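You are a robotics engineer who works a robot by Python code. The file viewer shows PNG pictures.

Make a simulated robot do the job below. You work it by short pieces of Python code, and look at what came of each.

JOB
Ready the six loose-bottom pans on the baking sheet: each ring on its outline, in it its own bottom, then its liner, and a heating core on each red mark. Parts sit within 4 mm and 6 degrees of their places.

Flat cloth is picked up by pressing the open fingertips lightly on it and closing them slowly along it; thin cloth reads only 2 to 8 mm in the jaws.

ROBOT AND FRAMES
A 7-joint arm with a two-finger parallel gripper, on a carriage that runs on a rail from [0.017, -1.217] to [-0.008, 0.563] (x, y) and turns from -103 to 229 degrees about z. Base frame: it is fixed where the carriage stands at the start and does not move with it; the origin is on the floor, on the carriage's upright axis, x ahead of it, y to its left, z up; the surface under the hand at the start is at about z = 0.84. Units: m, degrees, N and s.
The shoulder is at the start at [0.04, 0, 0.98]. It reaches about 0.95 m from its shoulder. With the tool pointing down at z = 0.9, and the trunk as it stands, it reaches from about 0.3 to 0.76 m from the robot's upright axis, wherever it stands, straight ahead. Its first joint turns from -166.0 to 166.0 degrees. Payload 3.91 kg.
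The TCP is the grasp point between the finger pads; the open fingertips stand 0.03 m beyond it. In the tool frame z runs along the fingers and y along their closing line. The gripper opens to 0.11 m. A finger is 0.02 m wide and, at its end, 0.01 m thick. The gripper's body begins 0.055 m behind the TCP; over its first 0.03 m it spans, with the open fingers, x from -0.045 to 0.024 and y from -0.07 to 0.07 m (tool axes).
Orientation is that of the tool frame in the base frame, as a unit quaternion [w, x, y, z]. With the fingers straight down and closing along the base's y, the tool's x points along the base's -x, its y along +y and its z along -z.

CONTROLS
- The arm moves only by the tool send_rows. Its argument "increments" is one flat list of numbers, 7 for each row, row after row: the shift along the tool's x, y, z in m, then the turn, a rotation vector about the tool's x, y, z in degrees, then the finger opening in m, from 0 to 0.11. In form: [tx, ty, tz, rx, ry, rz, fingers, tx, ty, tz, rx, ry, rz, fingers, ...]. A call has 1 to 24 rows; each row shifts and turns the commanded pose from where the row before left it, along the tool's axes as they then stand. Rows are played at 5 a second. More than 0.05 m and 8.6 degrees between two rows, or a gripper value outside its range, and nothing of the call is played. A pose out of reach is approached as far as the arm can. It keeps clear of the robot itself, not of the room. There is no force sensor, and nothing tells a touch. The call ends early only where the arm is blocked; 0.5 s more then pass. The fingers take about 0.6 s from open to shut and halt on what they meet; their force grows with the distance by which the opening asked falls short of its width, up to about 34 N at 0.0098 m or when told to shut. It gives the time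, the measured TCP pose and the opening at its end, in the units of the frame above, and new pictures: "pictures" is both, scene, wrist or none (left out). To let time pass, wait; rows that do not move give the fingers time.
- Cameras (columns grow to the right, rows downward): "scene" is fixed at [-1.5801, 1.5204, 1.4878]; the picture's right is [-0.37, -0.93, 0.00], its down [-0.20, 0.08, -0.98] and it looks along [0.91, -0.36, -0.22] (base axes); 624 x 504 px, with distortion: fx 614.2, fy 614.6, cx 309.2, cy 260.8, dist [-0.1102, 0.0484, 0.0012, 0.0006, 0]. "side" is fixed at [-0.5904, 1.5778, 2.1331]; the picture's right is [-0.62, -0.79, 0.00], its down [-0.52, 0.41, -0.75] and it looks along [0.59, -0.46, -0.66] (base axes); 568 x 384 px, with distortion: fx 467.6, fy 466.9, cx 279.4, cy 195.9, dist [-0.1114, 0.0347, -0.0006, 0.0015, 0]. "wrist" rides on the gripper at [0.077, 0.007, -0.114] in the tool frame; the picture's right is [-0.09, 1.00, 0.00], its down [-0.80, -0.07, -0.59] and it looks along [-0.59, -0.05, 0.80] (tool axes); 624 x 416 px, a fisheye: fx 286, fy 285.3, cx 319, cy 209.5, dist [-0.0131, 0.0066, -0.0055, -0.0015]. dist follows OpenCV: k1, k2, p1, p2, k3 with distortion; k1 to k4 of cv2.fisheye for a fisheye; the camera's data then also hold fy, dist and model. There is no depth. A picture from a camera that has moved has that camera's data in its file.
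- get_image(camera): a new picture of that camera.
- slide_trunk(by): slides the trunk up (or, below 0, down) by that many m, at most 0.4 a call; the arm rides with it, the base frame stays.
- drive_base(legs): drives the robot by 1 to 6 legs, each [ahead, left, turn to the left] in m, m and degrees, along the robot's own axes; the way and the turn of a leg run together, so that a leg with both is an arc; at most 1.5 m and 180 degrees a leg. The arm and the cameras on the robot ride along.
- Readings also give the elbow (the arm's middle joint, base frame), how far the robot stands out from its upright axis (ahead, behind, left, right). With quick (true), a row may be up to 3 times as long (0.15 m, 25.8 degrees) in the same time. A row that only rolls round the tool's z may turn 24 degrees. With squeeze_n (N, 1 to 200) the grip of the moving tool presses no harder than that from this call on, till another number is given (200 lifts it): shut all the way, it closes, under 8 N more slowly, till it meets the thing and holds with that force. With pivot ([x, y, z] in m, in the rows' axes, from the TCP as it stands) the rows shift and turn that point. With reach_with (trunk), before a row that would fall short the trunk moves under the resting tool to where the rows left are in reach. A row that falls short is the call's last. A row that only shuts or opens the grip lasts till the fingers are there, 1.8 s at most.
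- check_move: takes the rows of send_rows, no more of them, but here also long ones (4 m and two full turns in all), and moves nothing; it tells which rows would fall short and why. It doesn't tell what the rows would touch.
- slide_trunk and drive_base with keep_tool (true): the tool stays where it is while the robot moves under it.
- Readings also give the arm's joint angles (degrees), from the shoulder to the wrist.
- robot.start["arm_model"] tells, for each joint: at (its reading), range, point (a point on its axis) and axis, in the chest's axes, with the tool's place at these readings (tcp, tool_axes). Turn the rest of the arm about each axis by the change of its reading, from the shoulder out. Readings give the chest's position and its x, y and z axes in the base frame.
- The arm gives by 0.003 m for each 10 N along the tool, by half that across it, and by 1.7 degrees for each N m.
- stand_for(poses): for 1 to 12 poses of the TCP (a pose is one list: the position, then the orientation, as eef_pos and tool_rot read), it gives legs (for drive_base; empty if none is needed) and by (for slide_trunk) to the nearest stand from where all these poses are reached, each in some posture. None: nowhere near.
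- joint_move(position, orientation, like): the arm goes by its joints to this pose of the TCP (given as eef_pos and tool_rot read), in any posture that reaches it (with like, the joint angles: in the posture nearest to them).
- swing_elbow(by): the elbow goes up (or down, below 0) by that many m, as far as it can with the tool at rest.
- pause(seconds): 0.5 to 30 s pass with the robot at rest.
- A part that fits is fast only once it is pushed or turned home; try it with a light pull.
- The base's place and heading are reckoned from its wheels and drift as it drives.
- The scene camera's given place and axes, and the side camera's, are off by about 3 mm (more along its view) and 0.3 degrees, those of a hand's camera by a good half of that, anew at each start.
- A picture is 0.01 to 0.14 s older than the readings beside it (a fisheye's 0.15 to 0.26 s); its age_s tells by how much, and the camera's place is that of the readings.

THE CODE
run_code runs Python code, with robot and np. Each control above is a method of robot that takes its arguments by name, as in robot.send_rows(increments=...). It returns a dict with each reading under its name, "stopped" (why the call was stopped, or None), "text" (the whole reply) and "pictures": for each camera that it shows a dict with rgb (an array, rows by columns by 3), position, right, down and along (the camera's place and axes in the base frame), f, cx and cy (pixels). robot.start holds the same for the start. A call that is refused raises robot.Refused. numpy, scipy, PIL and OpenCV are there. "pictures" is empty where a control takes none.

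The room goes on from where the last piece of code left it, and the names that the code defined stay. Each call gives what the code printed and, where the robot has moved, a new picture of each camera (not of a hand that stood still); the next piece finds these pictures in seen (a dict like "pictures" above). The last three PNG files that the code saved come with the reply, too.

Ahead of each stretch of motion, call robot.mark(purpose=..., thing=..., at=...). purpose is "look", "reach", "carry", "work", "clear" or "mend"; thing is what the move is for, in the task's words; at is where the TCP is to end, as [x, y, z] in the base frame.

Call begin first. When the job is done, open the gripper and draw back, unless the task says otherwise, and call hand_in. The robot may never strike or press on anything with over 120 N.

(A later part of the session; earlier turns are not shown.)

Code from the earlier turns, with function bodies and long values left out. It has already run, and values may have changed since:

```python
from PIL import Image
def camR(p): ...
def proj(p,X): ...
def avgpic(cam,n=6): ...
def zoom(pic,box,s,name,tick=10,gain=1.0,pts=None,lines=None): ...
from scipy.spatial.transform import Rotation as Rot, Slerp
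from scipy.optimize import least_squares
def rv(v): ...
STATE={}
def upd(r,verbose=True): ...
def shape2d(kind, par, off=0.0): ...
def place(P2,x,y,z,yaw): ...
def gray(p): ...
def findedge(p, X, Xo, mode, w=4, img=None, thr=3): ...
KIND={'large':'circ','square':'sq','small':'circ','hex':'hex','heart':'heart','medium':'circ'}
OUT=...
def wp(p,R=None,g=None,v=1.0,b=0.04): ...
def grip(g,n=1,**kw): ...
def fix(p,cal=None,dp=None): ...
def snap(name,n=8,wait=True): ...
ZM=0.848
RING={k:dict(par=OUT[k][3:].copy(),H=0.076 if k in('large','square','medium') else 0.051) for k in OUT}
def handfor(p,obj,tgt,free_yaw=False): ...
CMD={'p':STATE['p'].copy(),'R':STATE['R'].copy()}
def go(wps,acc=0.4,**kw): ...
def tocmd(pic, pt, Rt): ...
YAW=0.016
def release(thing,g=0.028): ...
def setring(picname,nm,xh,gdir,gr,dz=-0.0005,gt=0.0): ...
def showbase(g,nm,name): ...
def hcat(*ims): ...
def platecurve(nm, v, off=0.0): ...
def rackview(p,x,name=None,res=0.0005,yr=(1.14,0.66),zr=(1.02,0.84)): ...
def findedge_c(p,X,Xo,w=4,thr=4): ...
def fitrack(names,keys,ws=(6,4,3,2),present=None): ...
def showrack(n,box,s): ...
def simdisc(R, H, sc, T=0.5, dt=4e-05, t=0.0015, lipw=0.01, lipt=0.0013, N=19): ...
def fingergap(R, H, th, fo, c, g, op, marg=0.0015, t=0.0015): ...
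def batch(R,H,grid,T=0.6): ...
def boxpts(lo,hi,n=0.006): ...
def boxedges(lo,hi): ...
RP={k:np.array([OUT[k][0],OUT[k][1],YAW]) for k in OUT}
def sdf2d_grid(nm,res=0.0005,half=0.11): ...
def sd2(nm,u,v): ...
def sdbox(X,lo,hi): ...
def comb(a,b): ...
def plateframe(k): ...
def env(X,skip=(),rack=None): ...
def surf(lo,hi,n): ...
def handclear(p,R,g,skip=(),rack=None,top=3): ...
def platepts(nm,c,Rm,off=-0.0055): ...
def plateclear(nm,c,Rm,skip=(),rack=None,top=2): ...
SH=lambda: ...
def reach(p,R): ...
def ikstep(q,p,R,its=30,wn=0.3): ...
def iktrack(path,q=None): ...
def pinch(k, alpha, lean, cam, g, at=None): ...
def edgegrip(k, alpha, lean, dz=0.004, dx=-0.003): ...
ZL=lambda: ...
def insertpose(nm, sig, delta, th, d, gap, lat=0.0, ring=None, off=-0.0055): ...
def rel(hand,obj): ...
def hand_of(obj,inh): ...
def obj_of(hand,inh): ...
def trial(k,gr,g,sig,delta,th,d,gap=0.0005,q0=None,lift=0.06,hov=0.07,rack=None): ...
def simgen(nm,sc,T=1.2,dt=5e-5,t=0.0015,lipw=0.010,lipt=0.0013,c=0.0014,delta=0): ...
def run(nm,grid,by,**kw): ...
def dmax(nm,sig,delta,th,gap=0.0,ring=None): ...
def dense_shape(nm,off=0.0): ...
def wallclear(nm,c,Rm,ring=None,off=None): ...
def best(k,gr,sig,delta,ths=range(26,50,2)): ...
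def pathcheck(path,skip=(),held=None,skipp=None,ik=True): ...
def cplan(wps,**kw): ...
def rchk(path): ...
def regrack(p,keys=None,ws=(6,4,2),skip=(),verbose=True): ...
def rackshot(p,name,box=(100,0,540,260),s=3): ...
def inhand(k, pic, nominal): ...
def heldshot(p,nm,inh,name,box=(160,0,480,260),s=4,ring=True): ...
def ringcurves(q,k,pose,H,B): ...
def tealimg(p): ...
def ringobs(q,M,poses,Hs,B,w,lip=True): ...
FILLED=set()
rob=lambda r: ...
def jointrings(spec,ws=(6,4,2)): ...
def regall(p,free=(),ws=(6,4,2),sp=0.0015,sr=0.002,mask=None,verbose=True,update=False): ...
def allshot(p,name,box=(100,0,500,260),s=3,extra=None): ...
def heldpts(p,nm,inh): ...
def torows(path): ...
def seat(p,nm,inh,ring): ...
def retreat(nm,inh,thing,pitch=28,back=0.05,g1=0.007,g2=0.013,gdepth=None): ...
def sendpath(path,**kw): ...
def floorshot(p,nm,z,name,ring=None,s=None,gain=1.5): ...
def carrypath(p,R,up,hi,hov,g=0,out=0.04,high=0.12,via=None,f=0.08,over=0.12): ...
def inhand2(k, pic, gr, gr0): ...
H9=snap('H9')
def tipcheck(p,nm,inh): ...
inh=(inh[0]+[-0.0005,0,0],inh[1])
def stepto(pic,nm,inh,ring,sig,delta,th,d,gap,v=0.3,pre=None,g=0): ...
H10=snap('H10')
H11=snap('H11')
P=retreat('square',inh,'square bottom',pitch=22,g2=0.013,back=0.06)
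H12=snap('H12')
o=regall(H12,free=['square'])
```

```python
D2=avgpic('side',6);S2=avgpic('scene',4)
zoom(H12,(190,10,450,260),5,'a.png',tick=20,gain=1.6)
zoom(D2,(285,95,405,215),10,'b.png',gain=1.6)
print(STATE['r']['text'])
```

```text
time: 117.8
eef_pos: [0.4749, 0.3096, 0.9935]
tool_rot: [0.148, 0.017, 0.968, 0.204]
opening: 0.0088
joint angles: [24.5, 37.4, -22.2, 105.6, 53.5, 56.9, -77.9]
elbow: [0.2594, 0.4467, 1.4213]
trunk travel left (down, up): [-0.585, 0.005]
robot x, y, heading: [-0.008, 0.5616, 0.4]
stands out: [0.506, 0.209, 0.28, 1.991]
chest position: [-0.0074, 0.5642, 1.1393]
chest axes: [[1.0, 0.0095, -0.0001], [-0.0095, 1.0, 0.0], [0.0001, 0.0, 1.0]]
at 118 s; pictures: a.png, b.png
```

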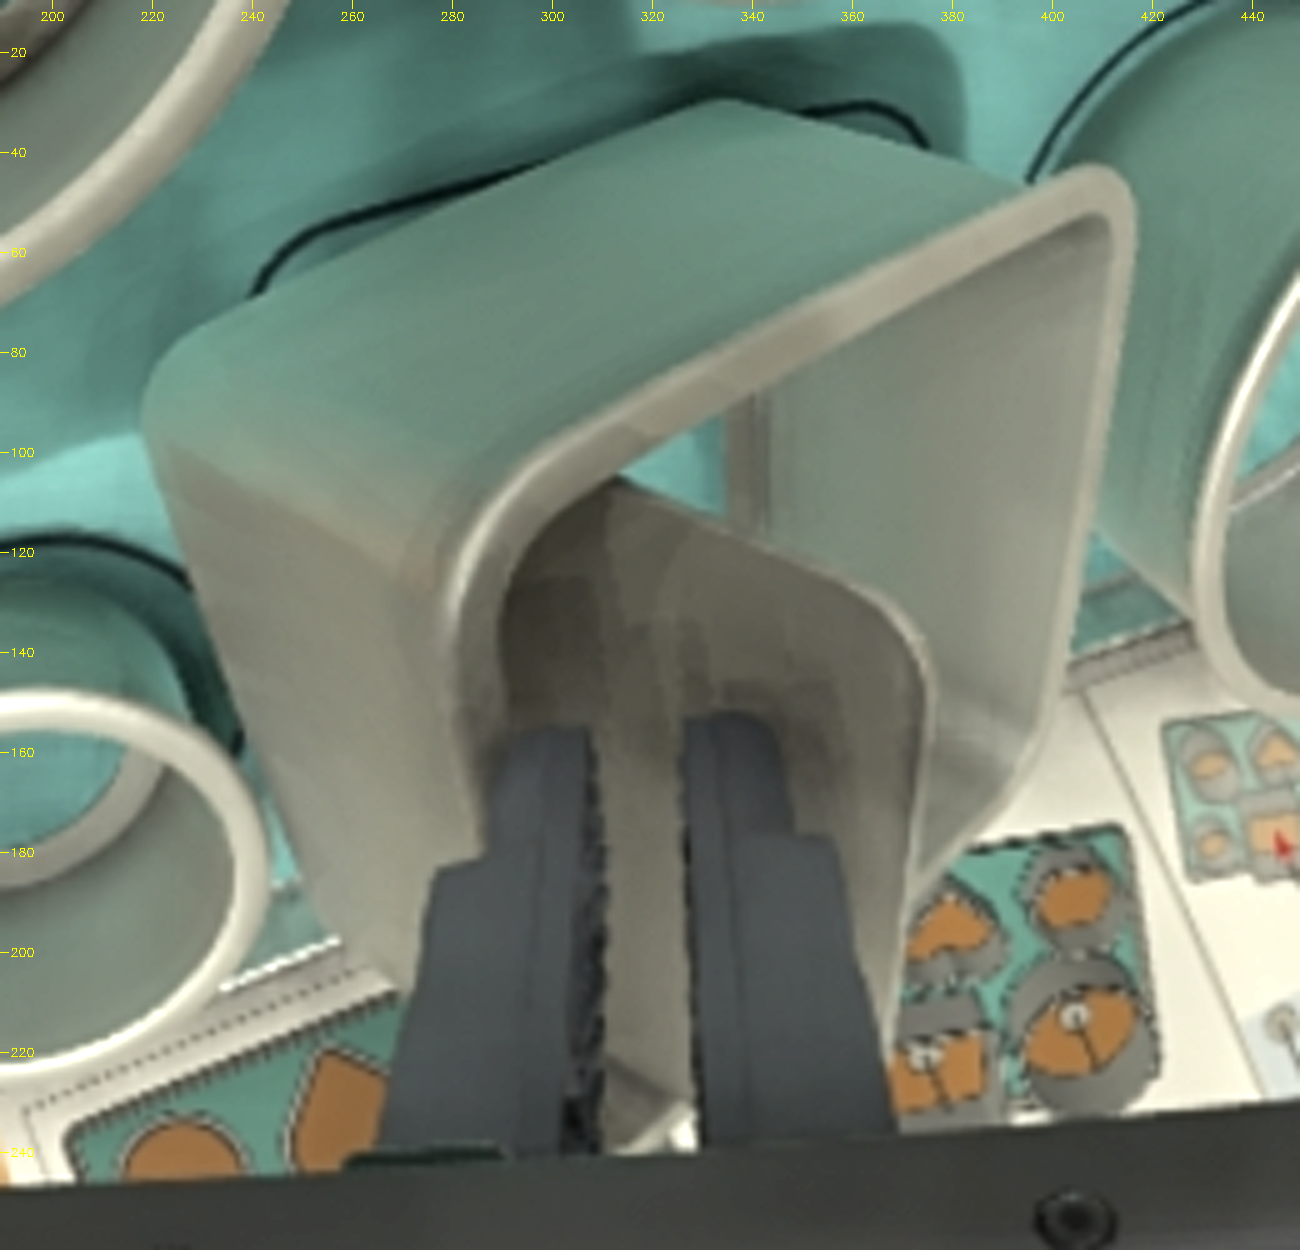

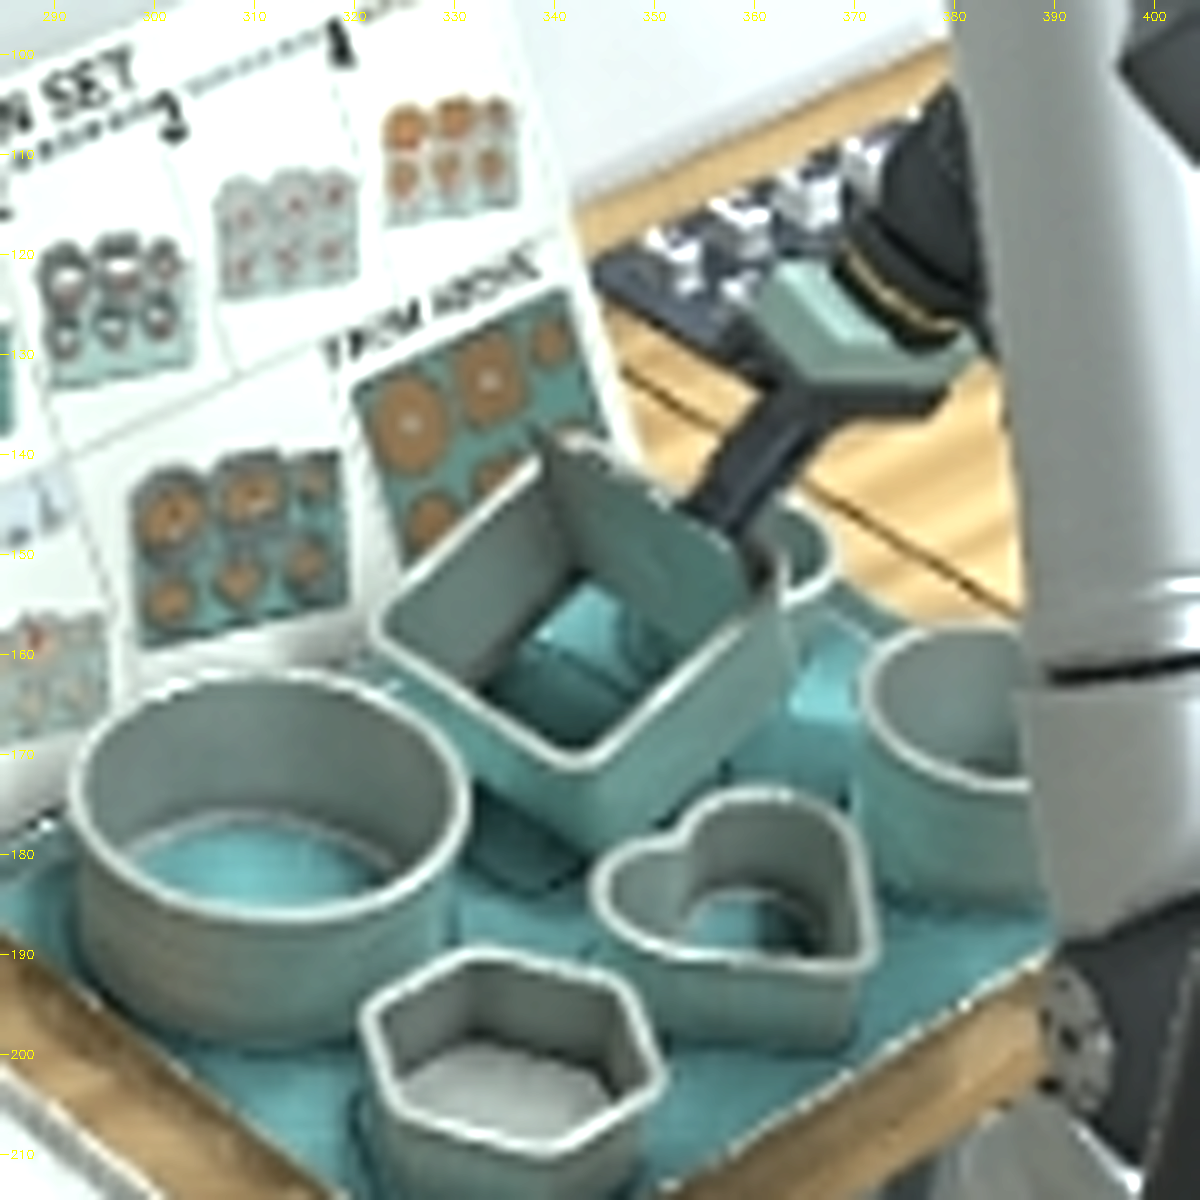

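```python
# align the side camera to the arm's frame on the resting rings
def sidefix(D,d):
    q=dict(D);q['position']=D['position']+d[:3];C=camR(D)@rv(d[3:]).T;q['right'],q['down'],q['along']=C;return q
def alignside(D,keys):
    gray(D);d=np.zeros(6)
    C={k:place(shape2d(KIND[k],RING[k]['par'],-0.0008)[0],RP[k][0],RP[k][1],ZM+RING[k]['H']+0.001,RP[k][2]) for k in keys}
    Co={k:place(shape2d(KIND[k],RING[k]['par'],0.0002)[0],RP[k][0],RP[k][1],ZM+RING[k]['H']+0.001,RP[k][2]) for k in keys}
    for w in(4,3,2):
        q=sidefix(D,d);O=[(k,)+findedge(q,C[k],Co[k],'bright',w,thr=5)[:3] for k in keys]
        s=least_squares(lambda d:np.r_[rob(np.concatenate([((proj(sidefix(D,d),C[k])-e)*n).sum(1)[ok] for k,e,n,ok in O])/0.3),d/([0.004]*3+[0.006]*3)],d,x_scale=0.003);d=s.x
    print('side',d,np.median(abs(s.fun)));return d
DS=alignside(D2,['large','hex','heart','medium']);Dq=sidefix(D2,DS);q=fix(H12)
def sqc(off,z): # dense square curve in ring frame
    P2=dense_shape('square',off)[::6];return np.c_[P2,np.full(len(P2),z)]
def fitpts(obs,x0):
    def res(x):
        Rm=rv(x[3:]);r=[]
        for cam,curve,pts in obs:
            uv=proj(cam,curve@Rm.T+x[:3]);dd=np.linalg.norm(uv[None]-np.array(pts,float)[:,None],axis=2);r.append(np.sqrt(np.maximum(dd.min(1)**2-0.05,1e-4))*(2 if cam is Dq else 1))
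        return np.concatenate(r)
    s=least_squares(res,x0,x_scale=[0.003]*3+[0.03]*3,loss='soft_l1');return s.x,s.fun
def sqd(off,z): P2=dense_shape('square',off);return np.c_[P2,np.full(len(P2),z)]
obs=[(q,sqd(-0.0008,0.075),[(410,47),(380,60),(340,80),(305,98),(286,122),(284,150),(412,70),(407,120),(398,158),(385,175)]),(q,sqd(-0.003,0),[(332,29.5),(300,42),(260,61),(226,77),(350,33)]),(Dq,sqd(-0.0008,0.075),[(322.3,157),(330,150),(337,142),(330,164),(342,171),(352,163),(360,155)])]
best_=None
for tl in(-0.2,-0.35,-0.5):
    x,f=fitpts(obs,np.array([0.52,0.36,0.885,tl,0,0]))
    if best_ is None or (f**2).sum()<best_[0]: best_=((f**2).sum(),x,f)
xr=best_[1];print('ring',xr[:3],np.degrees(xr[3:]),best_[2].round(1));Rr=rv(xr[3:]);B_=sqd(-0.003,0)@Rr.T+xr[:3];print('lowest',B_[B_[:,2].argmin()],'highest foot',B_[B_[:,2].argmax()])
obs=[(q,sqd(-0.0055,0),[(314,105.5),(335,114),(360,127),(372,138),(376,152),(373,180),(368,215)]),(Dq,sqd(-0.0055,0),[(338,137.5),(342,148),(347,156),(353,161),(345,141),(352,145)])]
res_=[]
for tl in(0.8,1.1,1.4,1.8):
  for yc in(0.32,0.34):
    x,f=fitpts(obs,np.array([0.52,yc,0.93,tl,0,0]));res_.append(((f**2).sum(),x))
for c_,x in sorted(res_,key=lambda a:a[0])[:3]: print('plate',round(c_,1),x[:3],np.degrees(x[3:]).round(1),'normal',rv(x[3:])[:,2])
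xp=sorted(res_,key=lambda a:a[0])[0][1]
X=np.vstack([sqc(0.0027,0.075)@Rr.T+xr[:3],sqc(-0.003,0)@Rr.T+xr[:3]])[::2];Xp=(sqc(-0.0055,0)@rv(xp[3:]).T+xp[:3])
Image.fromarray(hcat(zoom(H12,(200,10,440,260),3,None,tick=20,gain=1.6,pts=proj(q,np.vstack([X,Xp]))),zoom(D2,(310,120,380,190),10,None,gain=1.6,pts=proj(Dq,np.vstack([X,Xp]))))).save('a.png')
print('tip',q['t']+q['R']@[0,0,0.03],'tool z',q['R'][:,2],'y',q['R'][:,1])
```

```text
side [ 0.0031 -0.007  -0.0062  0.0009  0.0037  0.0031] 0.3785820104258113
ring [0.5117 0.3491 0.8591] [-18.5459   0.4412   2.0266] [1.1 0.  0.  1.  1.3 0.3 1.8 0.1 0.8 0.  0.4 0.9 2.4 0.4 7.2 2.2 2.2 0.  1.8 0.2 0.  1.1]
lowest [0.5594 0.4123 0.8378] highest foot [0.464  0.286  0.8803]
plate 5.4 [0.5136 0.3208 0.9299] [68.3 -1.7 -0.8] normal [-0.0303 -0.9289  0.3691]
plate 5.4 [0.5132 0.3208 0.9297] [68.1 -1.1 -0.7] normal [-0.0222 -0.9275  0.3731]
plate 5.5 [0.5137 0.3209 0.9298] [68.3 -1.6 -0.8] normal [-0.0295 -0.9285  0.3702]
tip [0.4821 0.3223 0.9655] tool z [ 0.2931  0.3853 -0.875 ] y [-0.028   0.9182  0.395 ]
at 118 s; pictures: a.png
```

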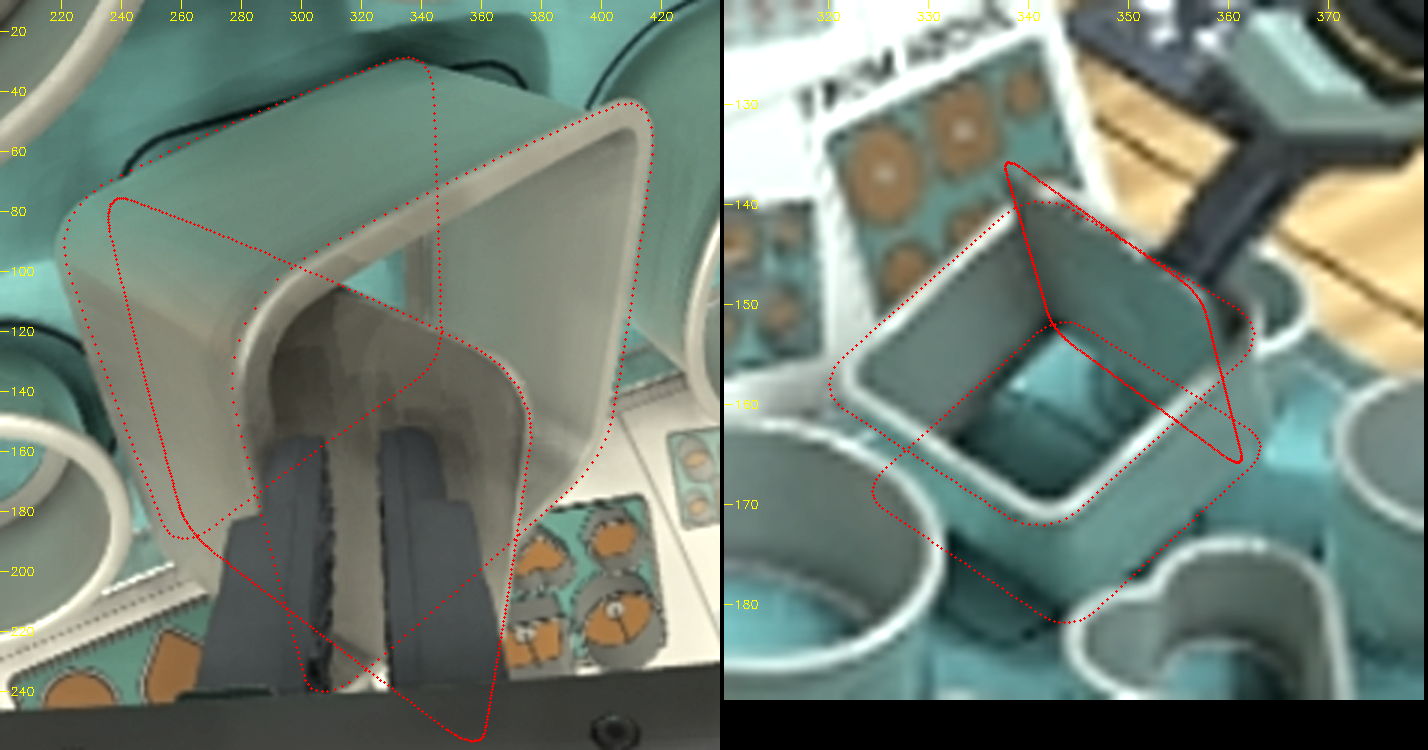

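```python
ringnow=(xr[:3].copy(),Rr)
tgt=(np.array([OUT['square'][0],OUT['square'][1],ZM+0.012]),rv(np.array([np.radians(-2),0,0]))@rv(np.array([0,0,YAW])))
pt,Rt=handfor(H12,ringnow,tgt);pc,Rc=tocmd(H12,pt,Rt);print(pc-CMD['p'],np.degrees(Rot.from_matrix(Rc@CMD['R'].T).as_rotvec()))
P=cplan([wp(pc,Rc,0.013,v=0.25)]);ri=rel((q['t'],q['R']),ringnow)
for w_ in P:
    c,Rm=obj_of((w_['p']-CMD['p']+q['t'],w_['R']@CMD['R'].T@q['R']),ri);Xr=np.vstack([sqc(-0.003,0),sqc(0.003,0.075),sqc(-0.003,0.04)])@Rm.T+c;D=env(Xr,skip=('ring square',))
    print(round(Xr[:,2].min()-ZM,4),sorted([(round(float(d.min())*1e3,1),k_) for k_,d in D.items() if k_!='table'])[:2],handclear(w_['p'],w_['R'],0.009,skip=('ring square',),top=1))
robot.mark(purpose='mend',thing='square ring',at=list(pc))
sendpath(P)
H13=snap('H13');regall(H13,mask=None)
zoom(H13,(190,10,450,260),4,'a.png',tick=20,gain=1.6);D3=avgpic('side',4);zoom(D3,(305,115,385,195),10,'b.png',gain=1.6);
```

```text
[ 0.0077 -0.0087 -0.0228] [16.5483 -0.312  -1.1117]
-0.0031 [(-3.8, 'ring small'), (17.8, 'ring large')] [(73.4, 'ring medium', 'finger')]
-0.0023 [(-2.9, 'ring small'), (16.4, 'ring large')] [(72.8, 'ring medium', 'finger')]
-0.0012 [(-0.3, 'ring small'), (14.9, 'ring large')] [(72.2, 'ring medium', 'finger')]
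-0.0 [(2.3, 'ring small'), (13.6, 'ring large')] [(70.0, 'ring small', 'finger')]
0.0013 [(5.0, 'ring small'), (12.4, 'ring large')] [(67.4, 'ring small', 'finger')]
0.0028 [(7.6, 'ring small'), (11.4, 'ring large')] [(64.8, 'ring small', 'finger')]
0.0044 [(10.3, 'ring small'), (10.6, 'ring large')] [(62.3, 'ring small', 'finger')]
0.0062 [(10.5, 'ring large'), (12.9, 'ring small')] [(59.8, 'ring small', 'finger')]
0.0081 [(10.9, 'ring large'), (15.6, 'ring small')] [(57.3, 'ring small', 'finger')]
0.0097 [(11.8, 'ring large'), (17.7, 'ring small')] [(55.4, 'ring small', 'finger')]
rows 9 t 120.4 p [0.4803 0.3017 0.9714] err mm [-1.3 -0.2 -0.5] deg [-0.36 -0.21  0.08] open 0.0089 q [32.0, 46.7, -18.7, 96.9, 57.6, 71.9, -77.2]
cam [-1.82 -0.92 -1.1  -0.08 -0.14 -0.03] outline pts 49 med 0.43
   [('large', -0.0, -0.3, -0.0), ('square', -0.2, -1.3, 0.6), ('medium', 0.6, -1.4, -0.0)]
at 121 s; pictures: scene, wrist, side, a.png, b.png
```

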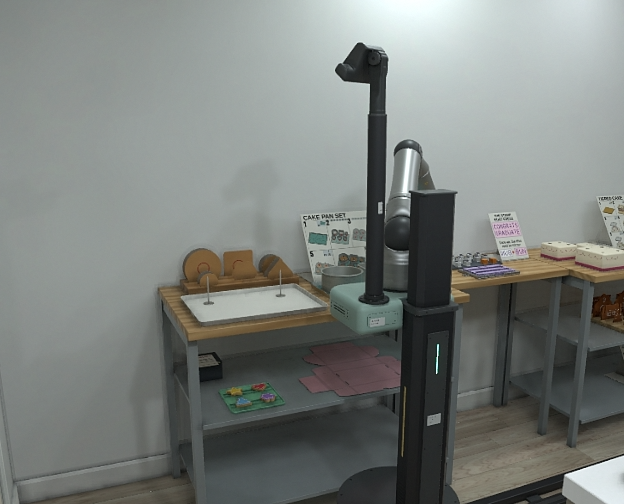

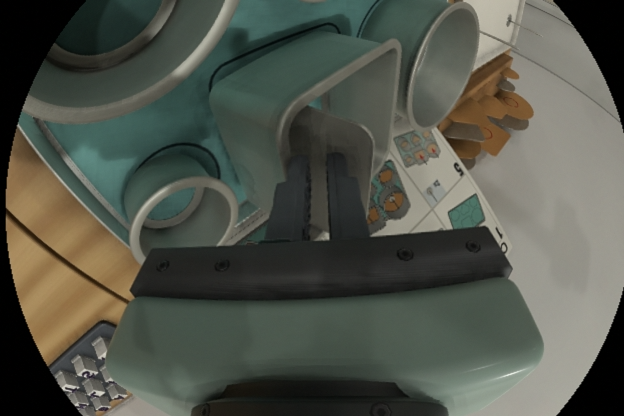

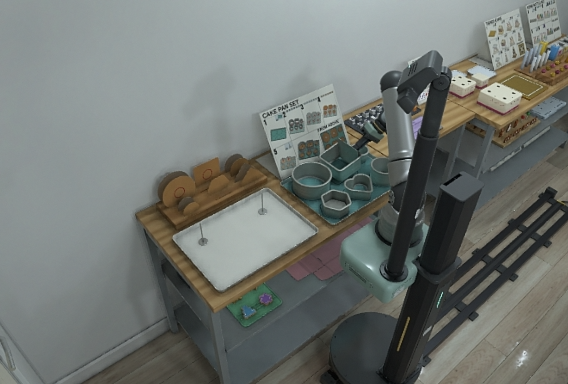

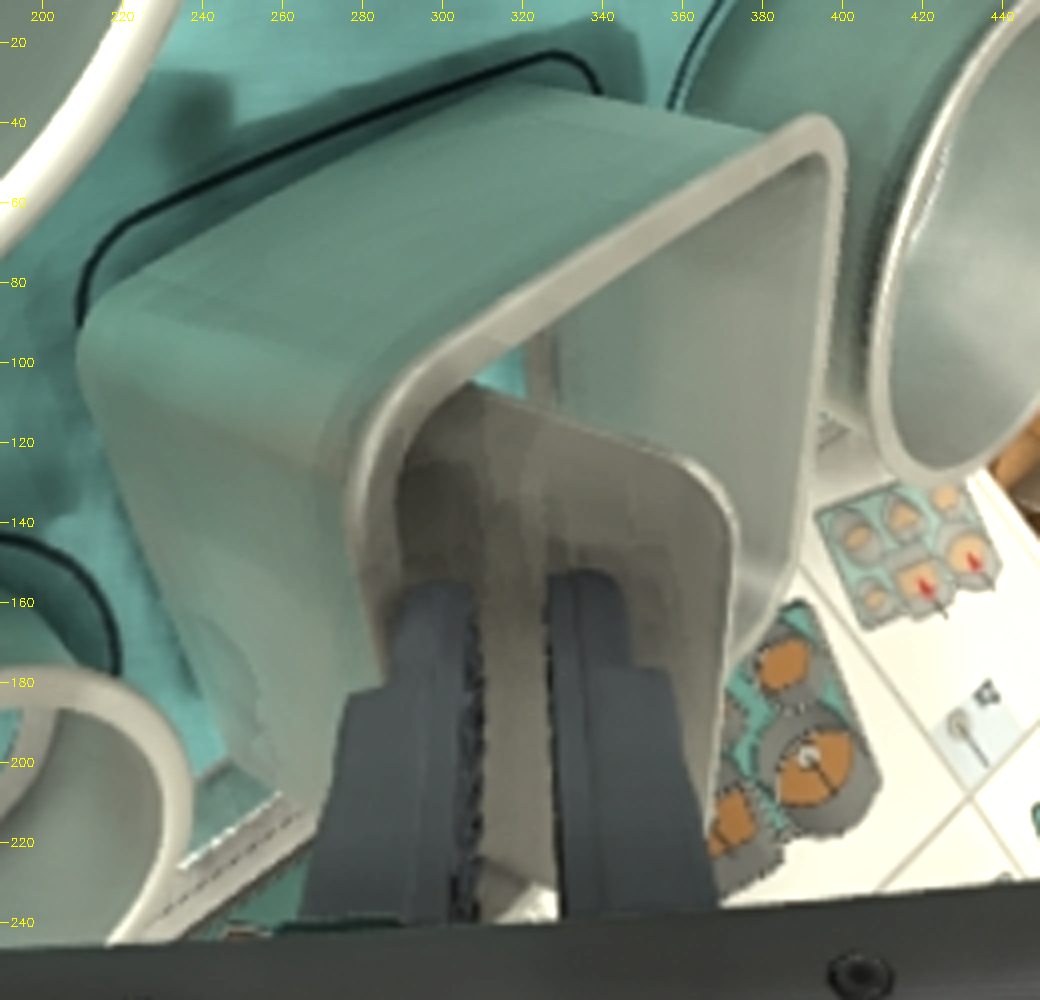

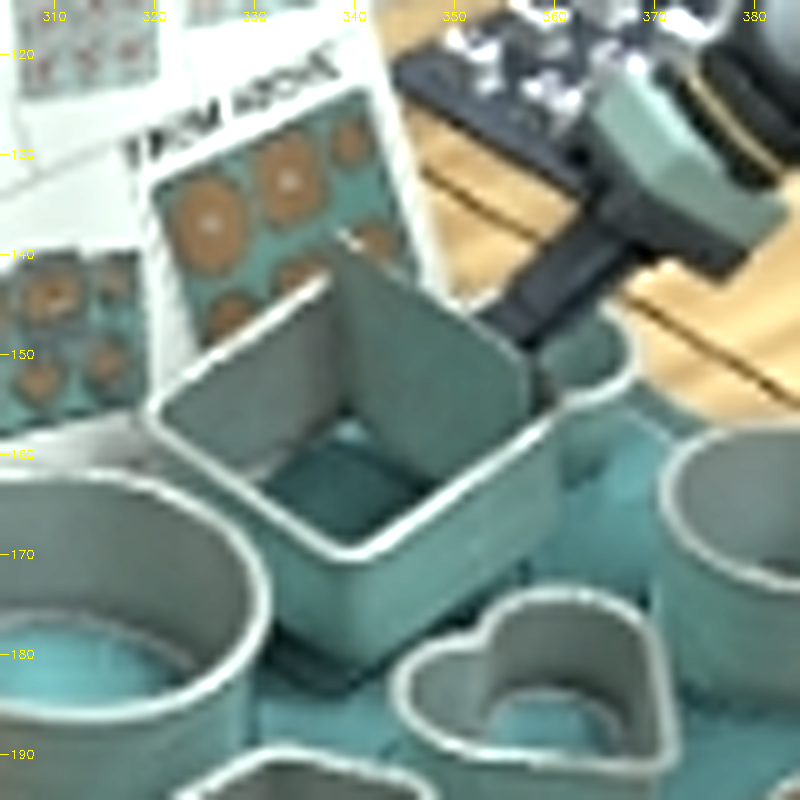

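```python
q=fix(H13);Dq=sidefix(D3,DS)
T4=lambda pts:[(190+(a+0.5)/4-0.5,10+(b+0.5)/4-0.5) for a,b in pts]
obs=[(q,sqd(-0.0008,0.075),T4([(812,130),(700,205),(560,292),(430,370),(375,450),(368,540),(838,180),(822,350),(800,530),(770,610)])),(q,sqd(-0.003,0),T4([(500,84),(400,125),(250,207),(110,290),(80,335)])),(Dq,sqd(-0.0008,0.075),[(320,156),(329,148.7),(330,164),(339.5,169.8),(350,163.5),(359.5,156)])]
x,f=fitpts(obs,np.array([0.521,0.368,0.852,-0.13,0,0.016]));xr=x;Rr=rv(xr[3:]);print('ring',xr[:3],np.degrees(xr[3:]),f.round(1));B_=sqd(-0.003,0)@Rr.T+xr[:3];print('lowest',B_[B_[:,2].argmin()],'highest foot',B_[B_[:,2].argmax()])
obs=[(q,sqd(-0.0055,0),T4([(480,383),(560,412),(680,455),(725,495),(740,550),(727,700),(710,840)])),(Dq,sqd(-0.0055,0),[(338.3,138),(345,142),(352,146.3),(357.5,152)])]
x,f=fitpts(obs,np.array([0.52,0.327,0.915,1.4,0,0]));xp=x;print('plate',x[:3],np.degrees(x[3:]).round(1),f.round(1))
Xp=sqd(-0.0055,0)@rv(xp[3:]).T+xp[:3];Lp=(Xp-xr[:3])@Rr;print('plate in ring frame: low',Lp[Lp[:,2].argmin()],'high',Lp[Lp[:,2].argmax()],'x range',Lp[:,0].min(),Lp[:,0].max())
print('tip in ring frame',(q['t']+q['R']@[0,0,0.03]-xr[:3])@Rr)
X=np.vstack([sqc(0.0027,0.075)@Rr.T+xr[:3],sqc(-0.003,0)@Rr.T+xr[:3]])[::2];Xp=Xp[::6]
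Image.fromarray(hcat(zoom(H13,(200,10,440,260),3,None,tick=20,gain=1.6,pts=proj(q,np.vstack([X,Xp]))),zoom(D3,(310,120,380,190),10,None,gain=1.6,pts=proj(Dq,np.vstack([X,Xp]))))).save('a.png')
```

```text
ring [0.5206 0.3626 0.8502] [-9.039  -0.2002  0.9218] [2.5 0.6 0.4 1.5 0.3 0.6 0.3 0.  0.3 0.6 0.4 0.2 0.9 0.5 0.  1.9 0.6 1.5 0.2 0.  0.5]
lowest [0.4695 0.4259 0.8399] highest foot [0.5717 0.2994 0.8605]
plate [0.5177 0.322  0.9137] [76.   0.2 -0.1] [0.  0.4 0.  0.3 0.5 0.  0.  0.  0.  0.  0. ]
plate in ring frame: low [ 0.0461 -0.0562 -0.0062] high [-0.053  -0.0439  0.1188] x range -0.06624107880441679 0.05934351684735756
tip in ring frame [-0.0317 -0.0573  0.0912]
at 121 s; pictures: a.png
```

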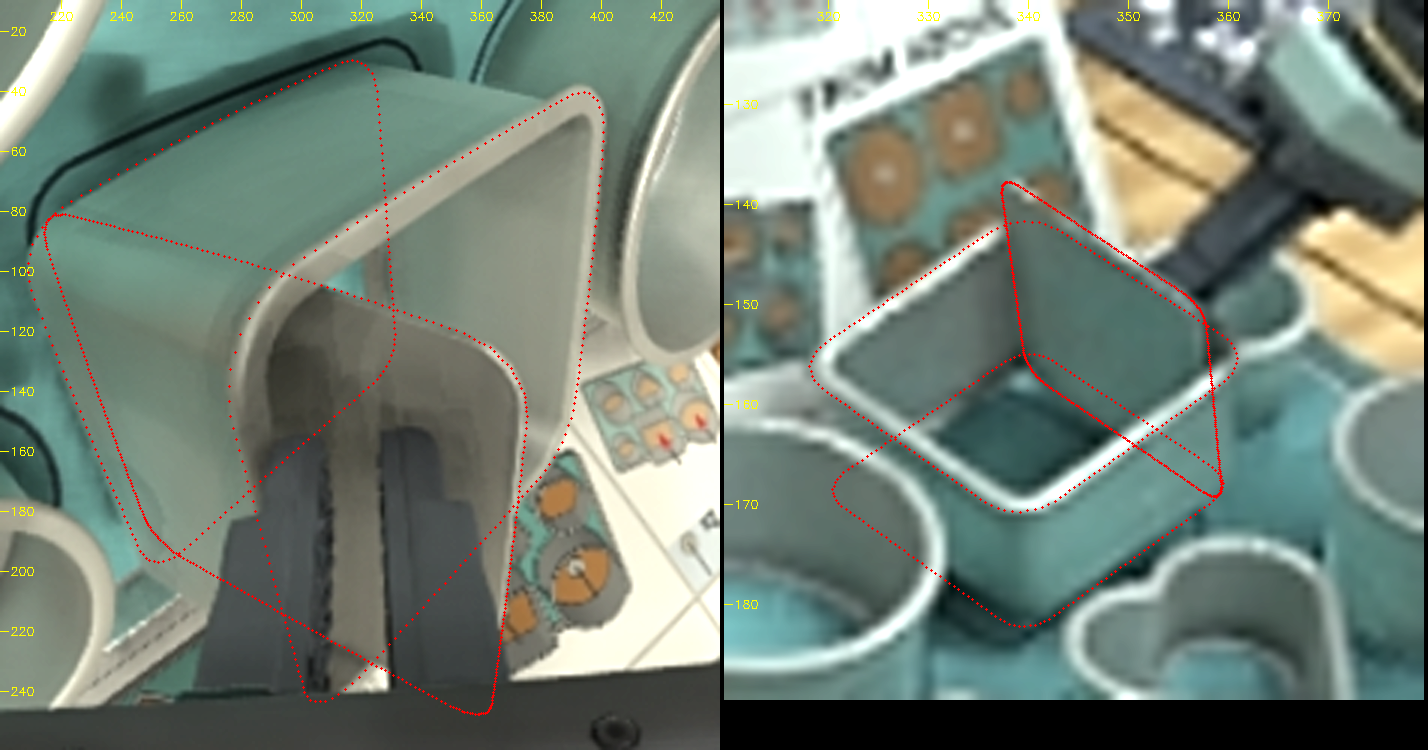

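```python
ringnow=(xr[:3].copy(),Rr)
def ringgoal(dz,tilt): return tocmd(H13,*handfor(H13,ringnow,(np.array([OUT['square'][0],OUT['square'][1],ZM+dz]),rv(np.array([np.radians(tilt),0,0]))@rv(np.array([0,0,YAW])))))
a=ringgoal(0.008,0);b=ringgoal(0.0,0);print(a[0]-CMD['p'],b[0]-CMD['p'],handclear(*b,0.009,skip=('ring square',)))
go([wp(a[0],a[1],0.013,v=0.25,b=0.003),wp(b[0],b[1],0.013,v=0.06)])
H14=snap('H14');regall(H14,free=['square'])
zoom(H14,(190,10,450,260),4,'a.png',tick=20,gain=1.6);D3=avgpic('side',4);zoom(D3,(305,115,385,195),8,'b.png',gain=1.6);
```

```text
[ 0.0011 -0.005  -0.0123] [ 0.0011 -0.005  -0.0203] [(34.1, 'ring medium', 'body'), (38.0, 'ring small', 'finger'), (80.8, 'table', 'finger')]
rows 7 t 122.7 p [0.4814 0.296  0.9567] err mm [-1.  -0.8  5.2] deg [ 0.5  -0.25  0.04] open 0.0097 q [36.5, 52.9, -16.0, 90.9, 58.6, 80.4, -75.5]
cam [-1.53 -2.35 -2.27 -0.1   0.01 -0.  ] outline pts 50 med 0.42
   [('large', 0.0, -0.4, -0.0), ('square', 0.8, -3.3, 0.5)]
at 123 s; pictures: scene, wrist, side, a.png, b.png
```

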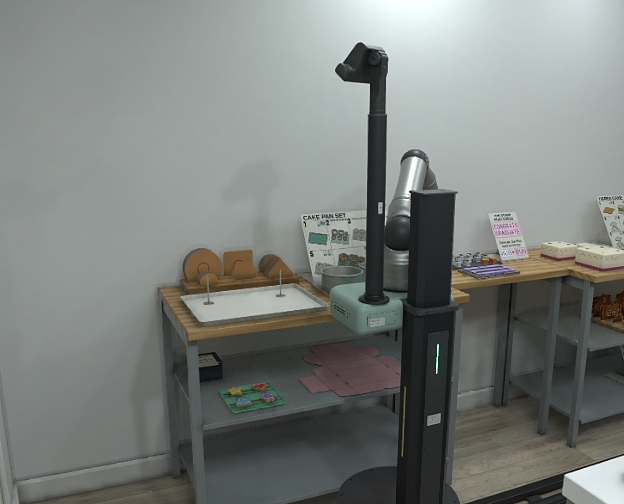

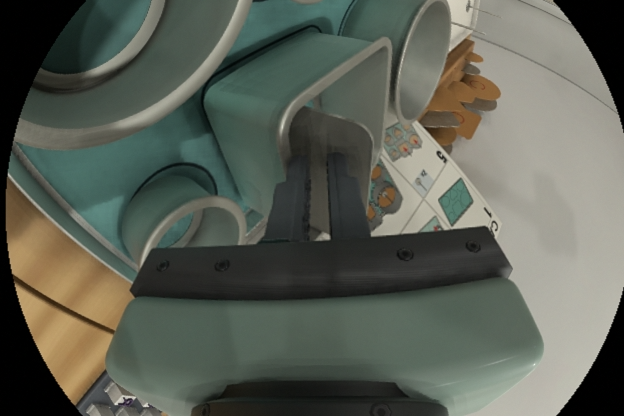

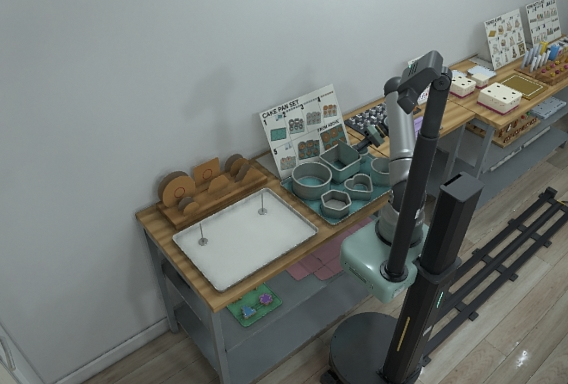

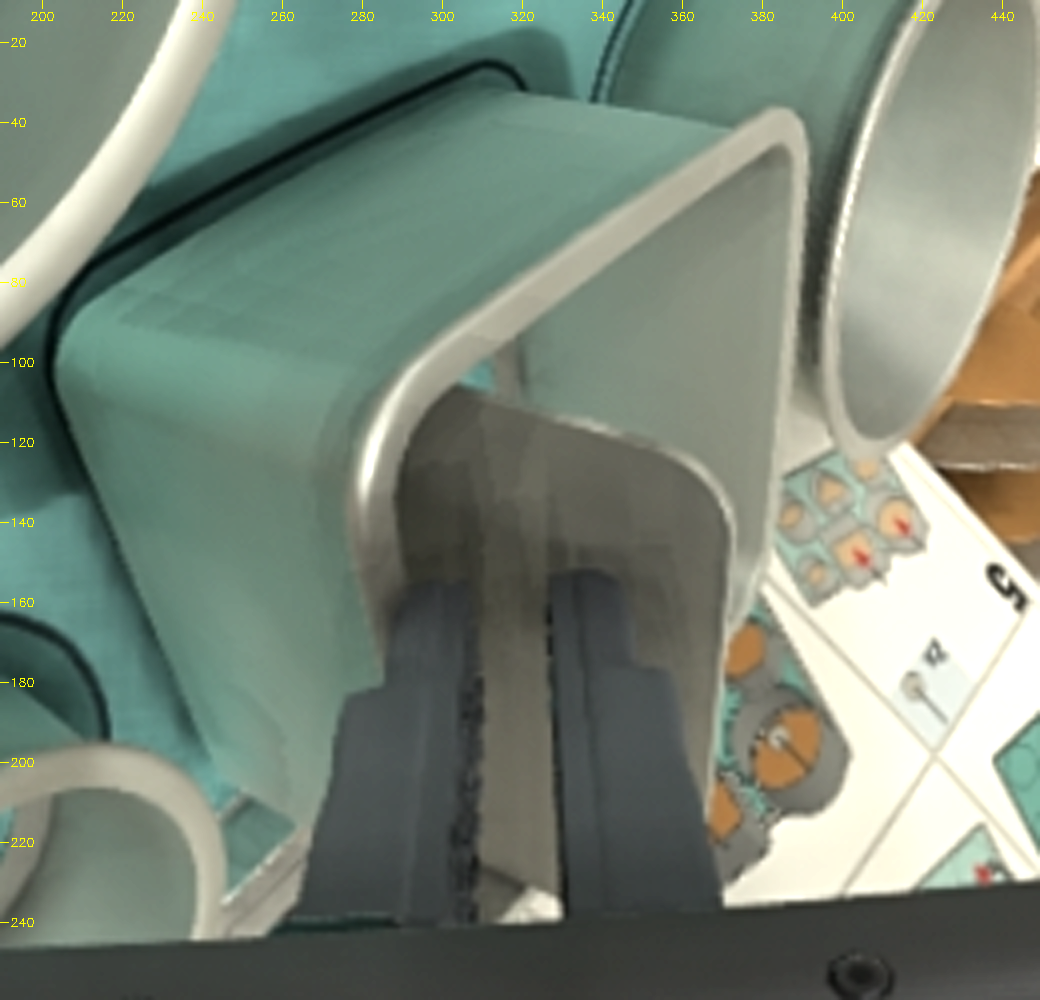

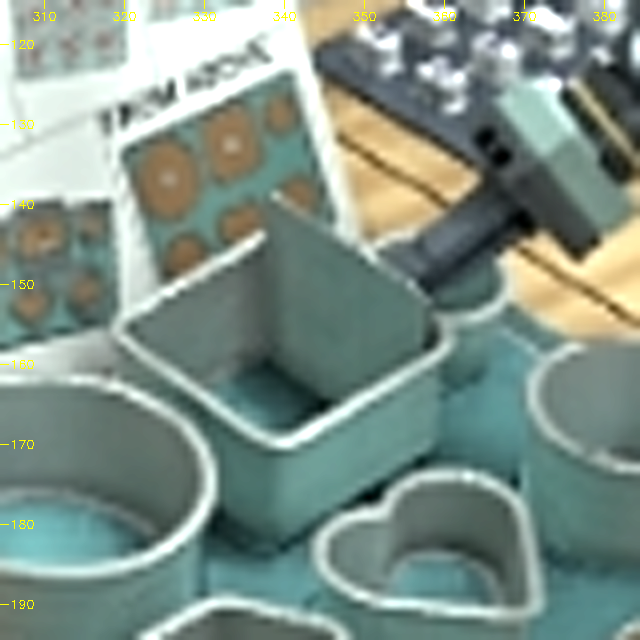

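```python
CMD['p']=STATE['cp'].copy();CMD['R']=STATE['cR'].copy()
for i in range(2):
    r=upd(robot.pause(seconds=1.0),False);print(STATE['p'],STATE['p']-CMD['p'],r['opening'])
H15=snap('H15',wait=False)
d=np.abs(H15['rgb'].astype(int)-H14['rgb'].astype(int)).mean(2)
Image.fromarray(hcat(zoom(H15,(190,10,450,260),3,None,tick=20,gain=1.6),zoom(np.repeat(np.clip(d*6,0,255).astype(np.uint8)[...,None],3,2),(190,10,450,260),3,None,tick=0))).save('a.png')
```

```text
[0.4816 0.2959 0.9566] [-0.0008 -0.0009  0.0051] 0.0099
[0.4816 0.2958 0.9564] [-0.0008 -0.001   0.0049] 0.0105
at 125 s; pictures: scene, wrist, side, a.png
```

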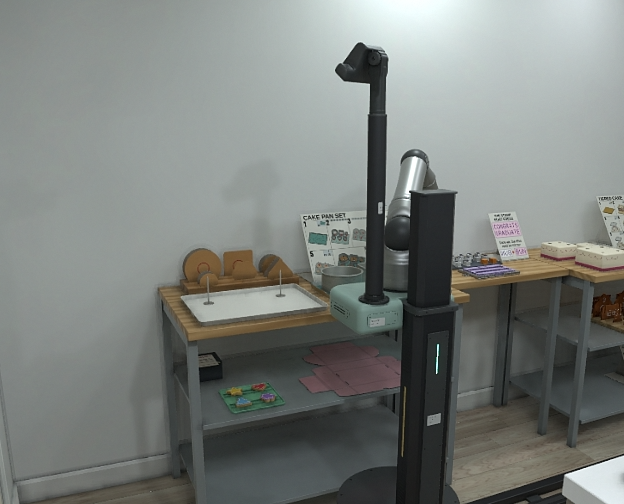

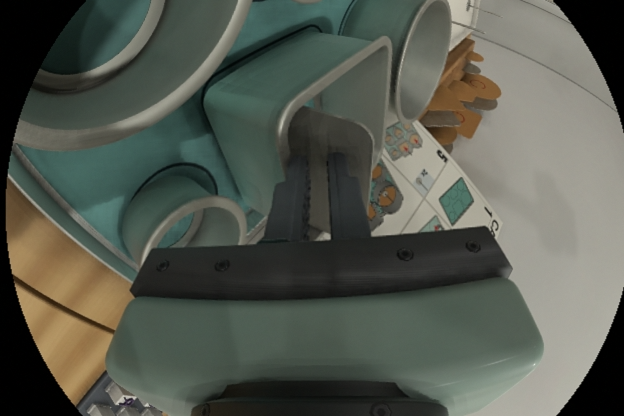

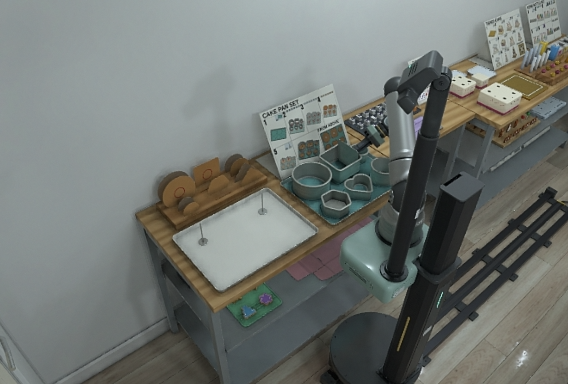

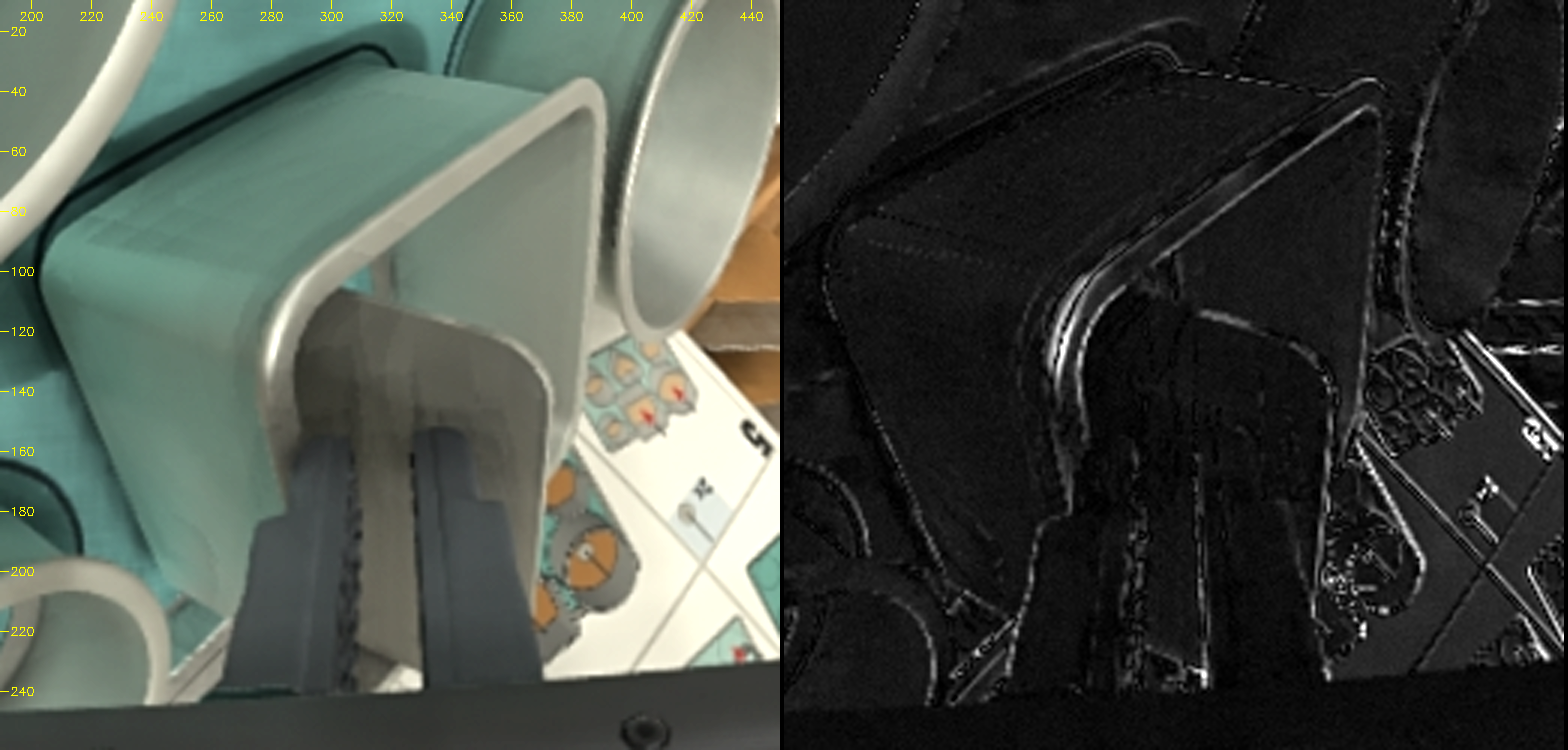

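```python
robot.mark(purpose='mend',thing='square bottom',at=list(STATE['p']))
grip(0.017)
for i in range(2):
    r=upd(robot.pause(seconds=0.7),False);print(STATE['p'],STATE['p']-CMD['p'],r['opening'])
H16=snap('H16',wait=False)
D3=avgpic('side',4)
Image.fromarray(hcat(zoom(H16,(190,10,450,260),3,None,tick=20,gain=1.6),zoom(D3,(305,115,385,195),8,None,gain=1.6))).save('a.png')
```

```text
grip 0.017 -> 0.0132 t 126.0 p [0.4815 0.2961 0.9565] None
[0.4815 0.296  0.9564] [-0.0009 -0.0008  0.0049] 0.0136
[0.4815 0.2959 0.9563] [-0.0009 -0.0009  0.0048] 0.0138
at 127 s; pictures: scene, wrist, side, a.png
```

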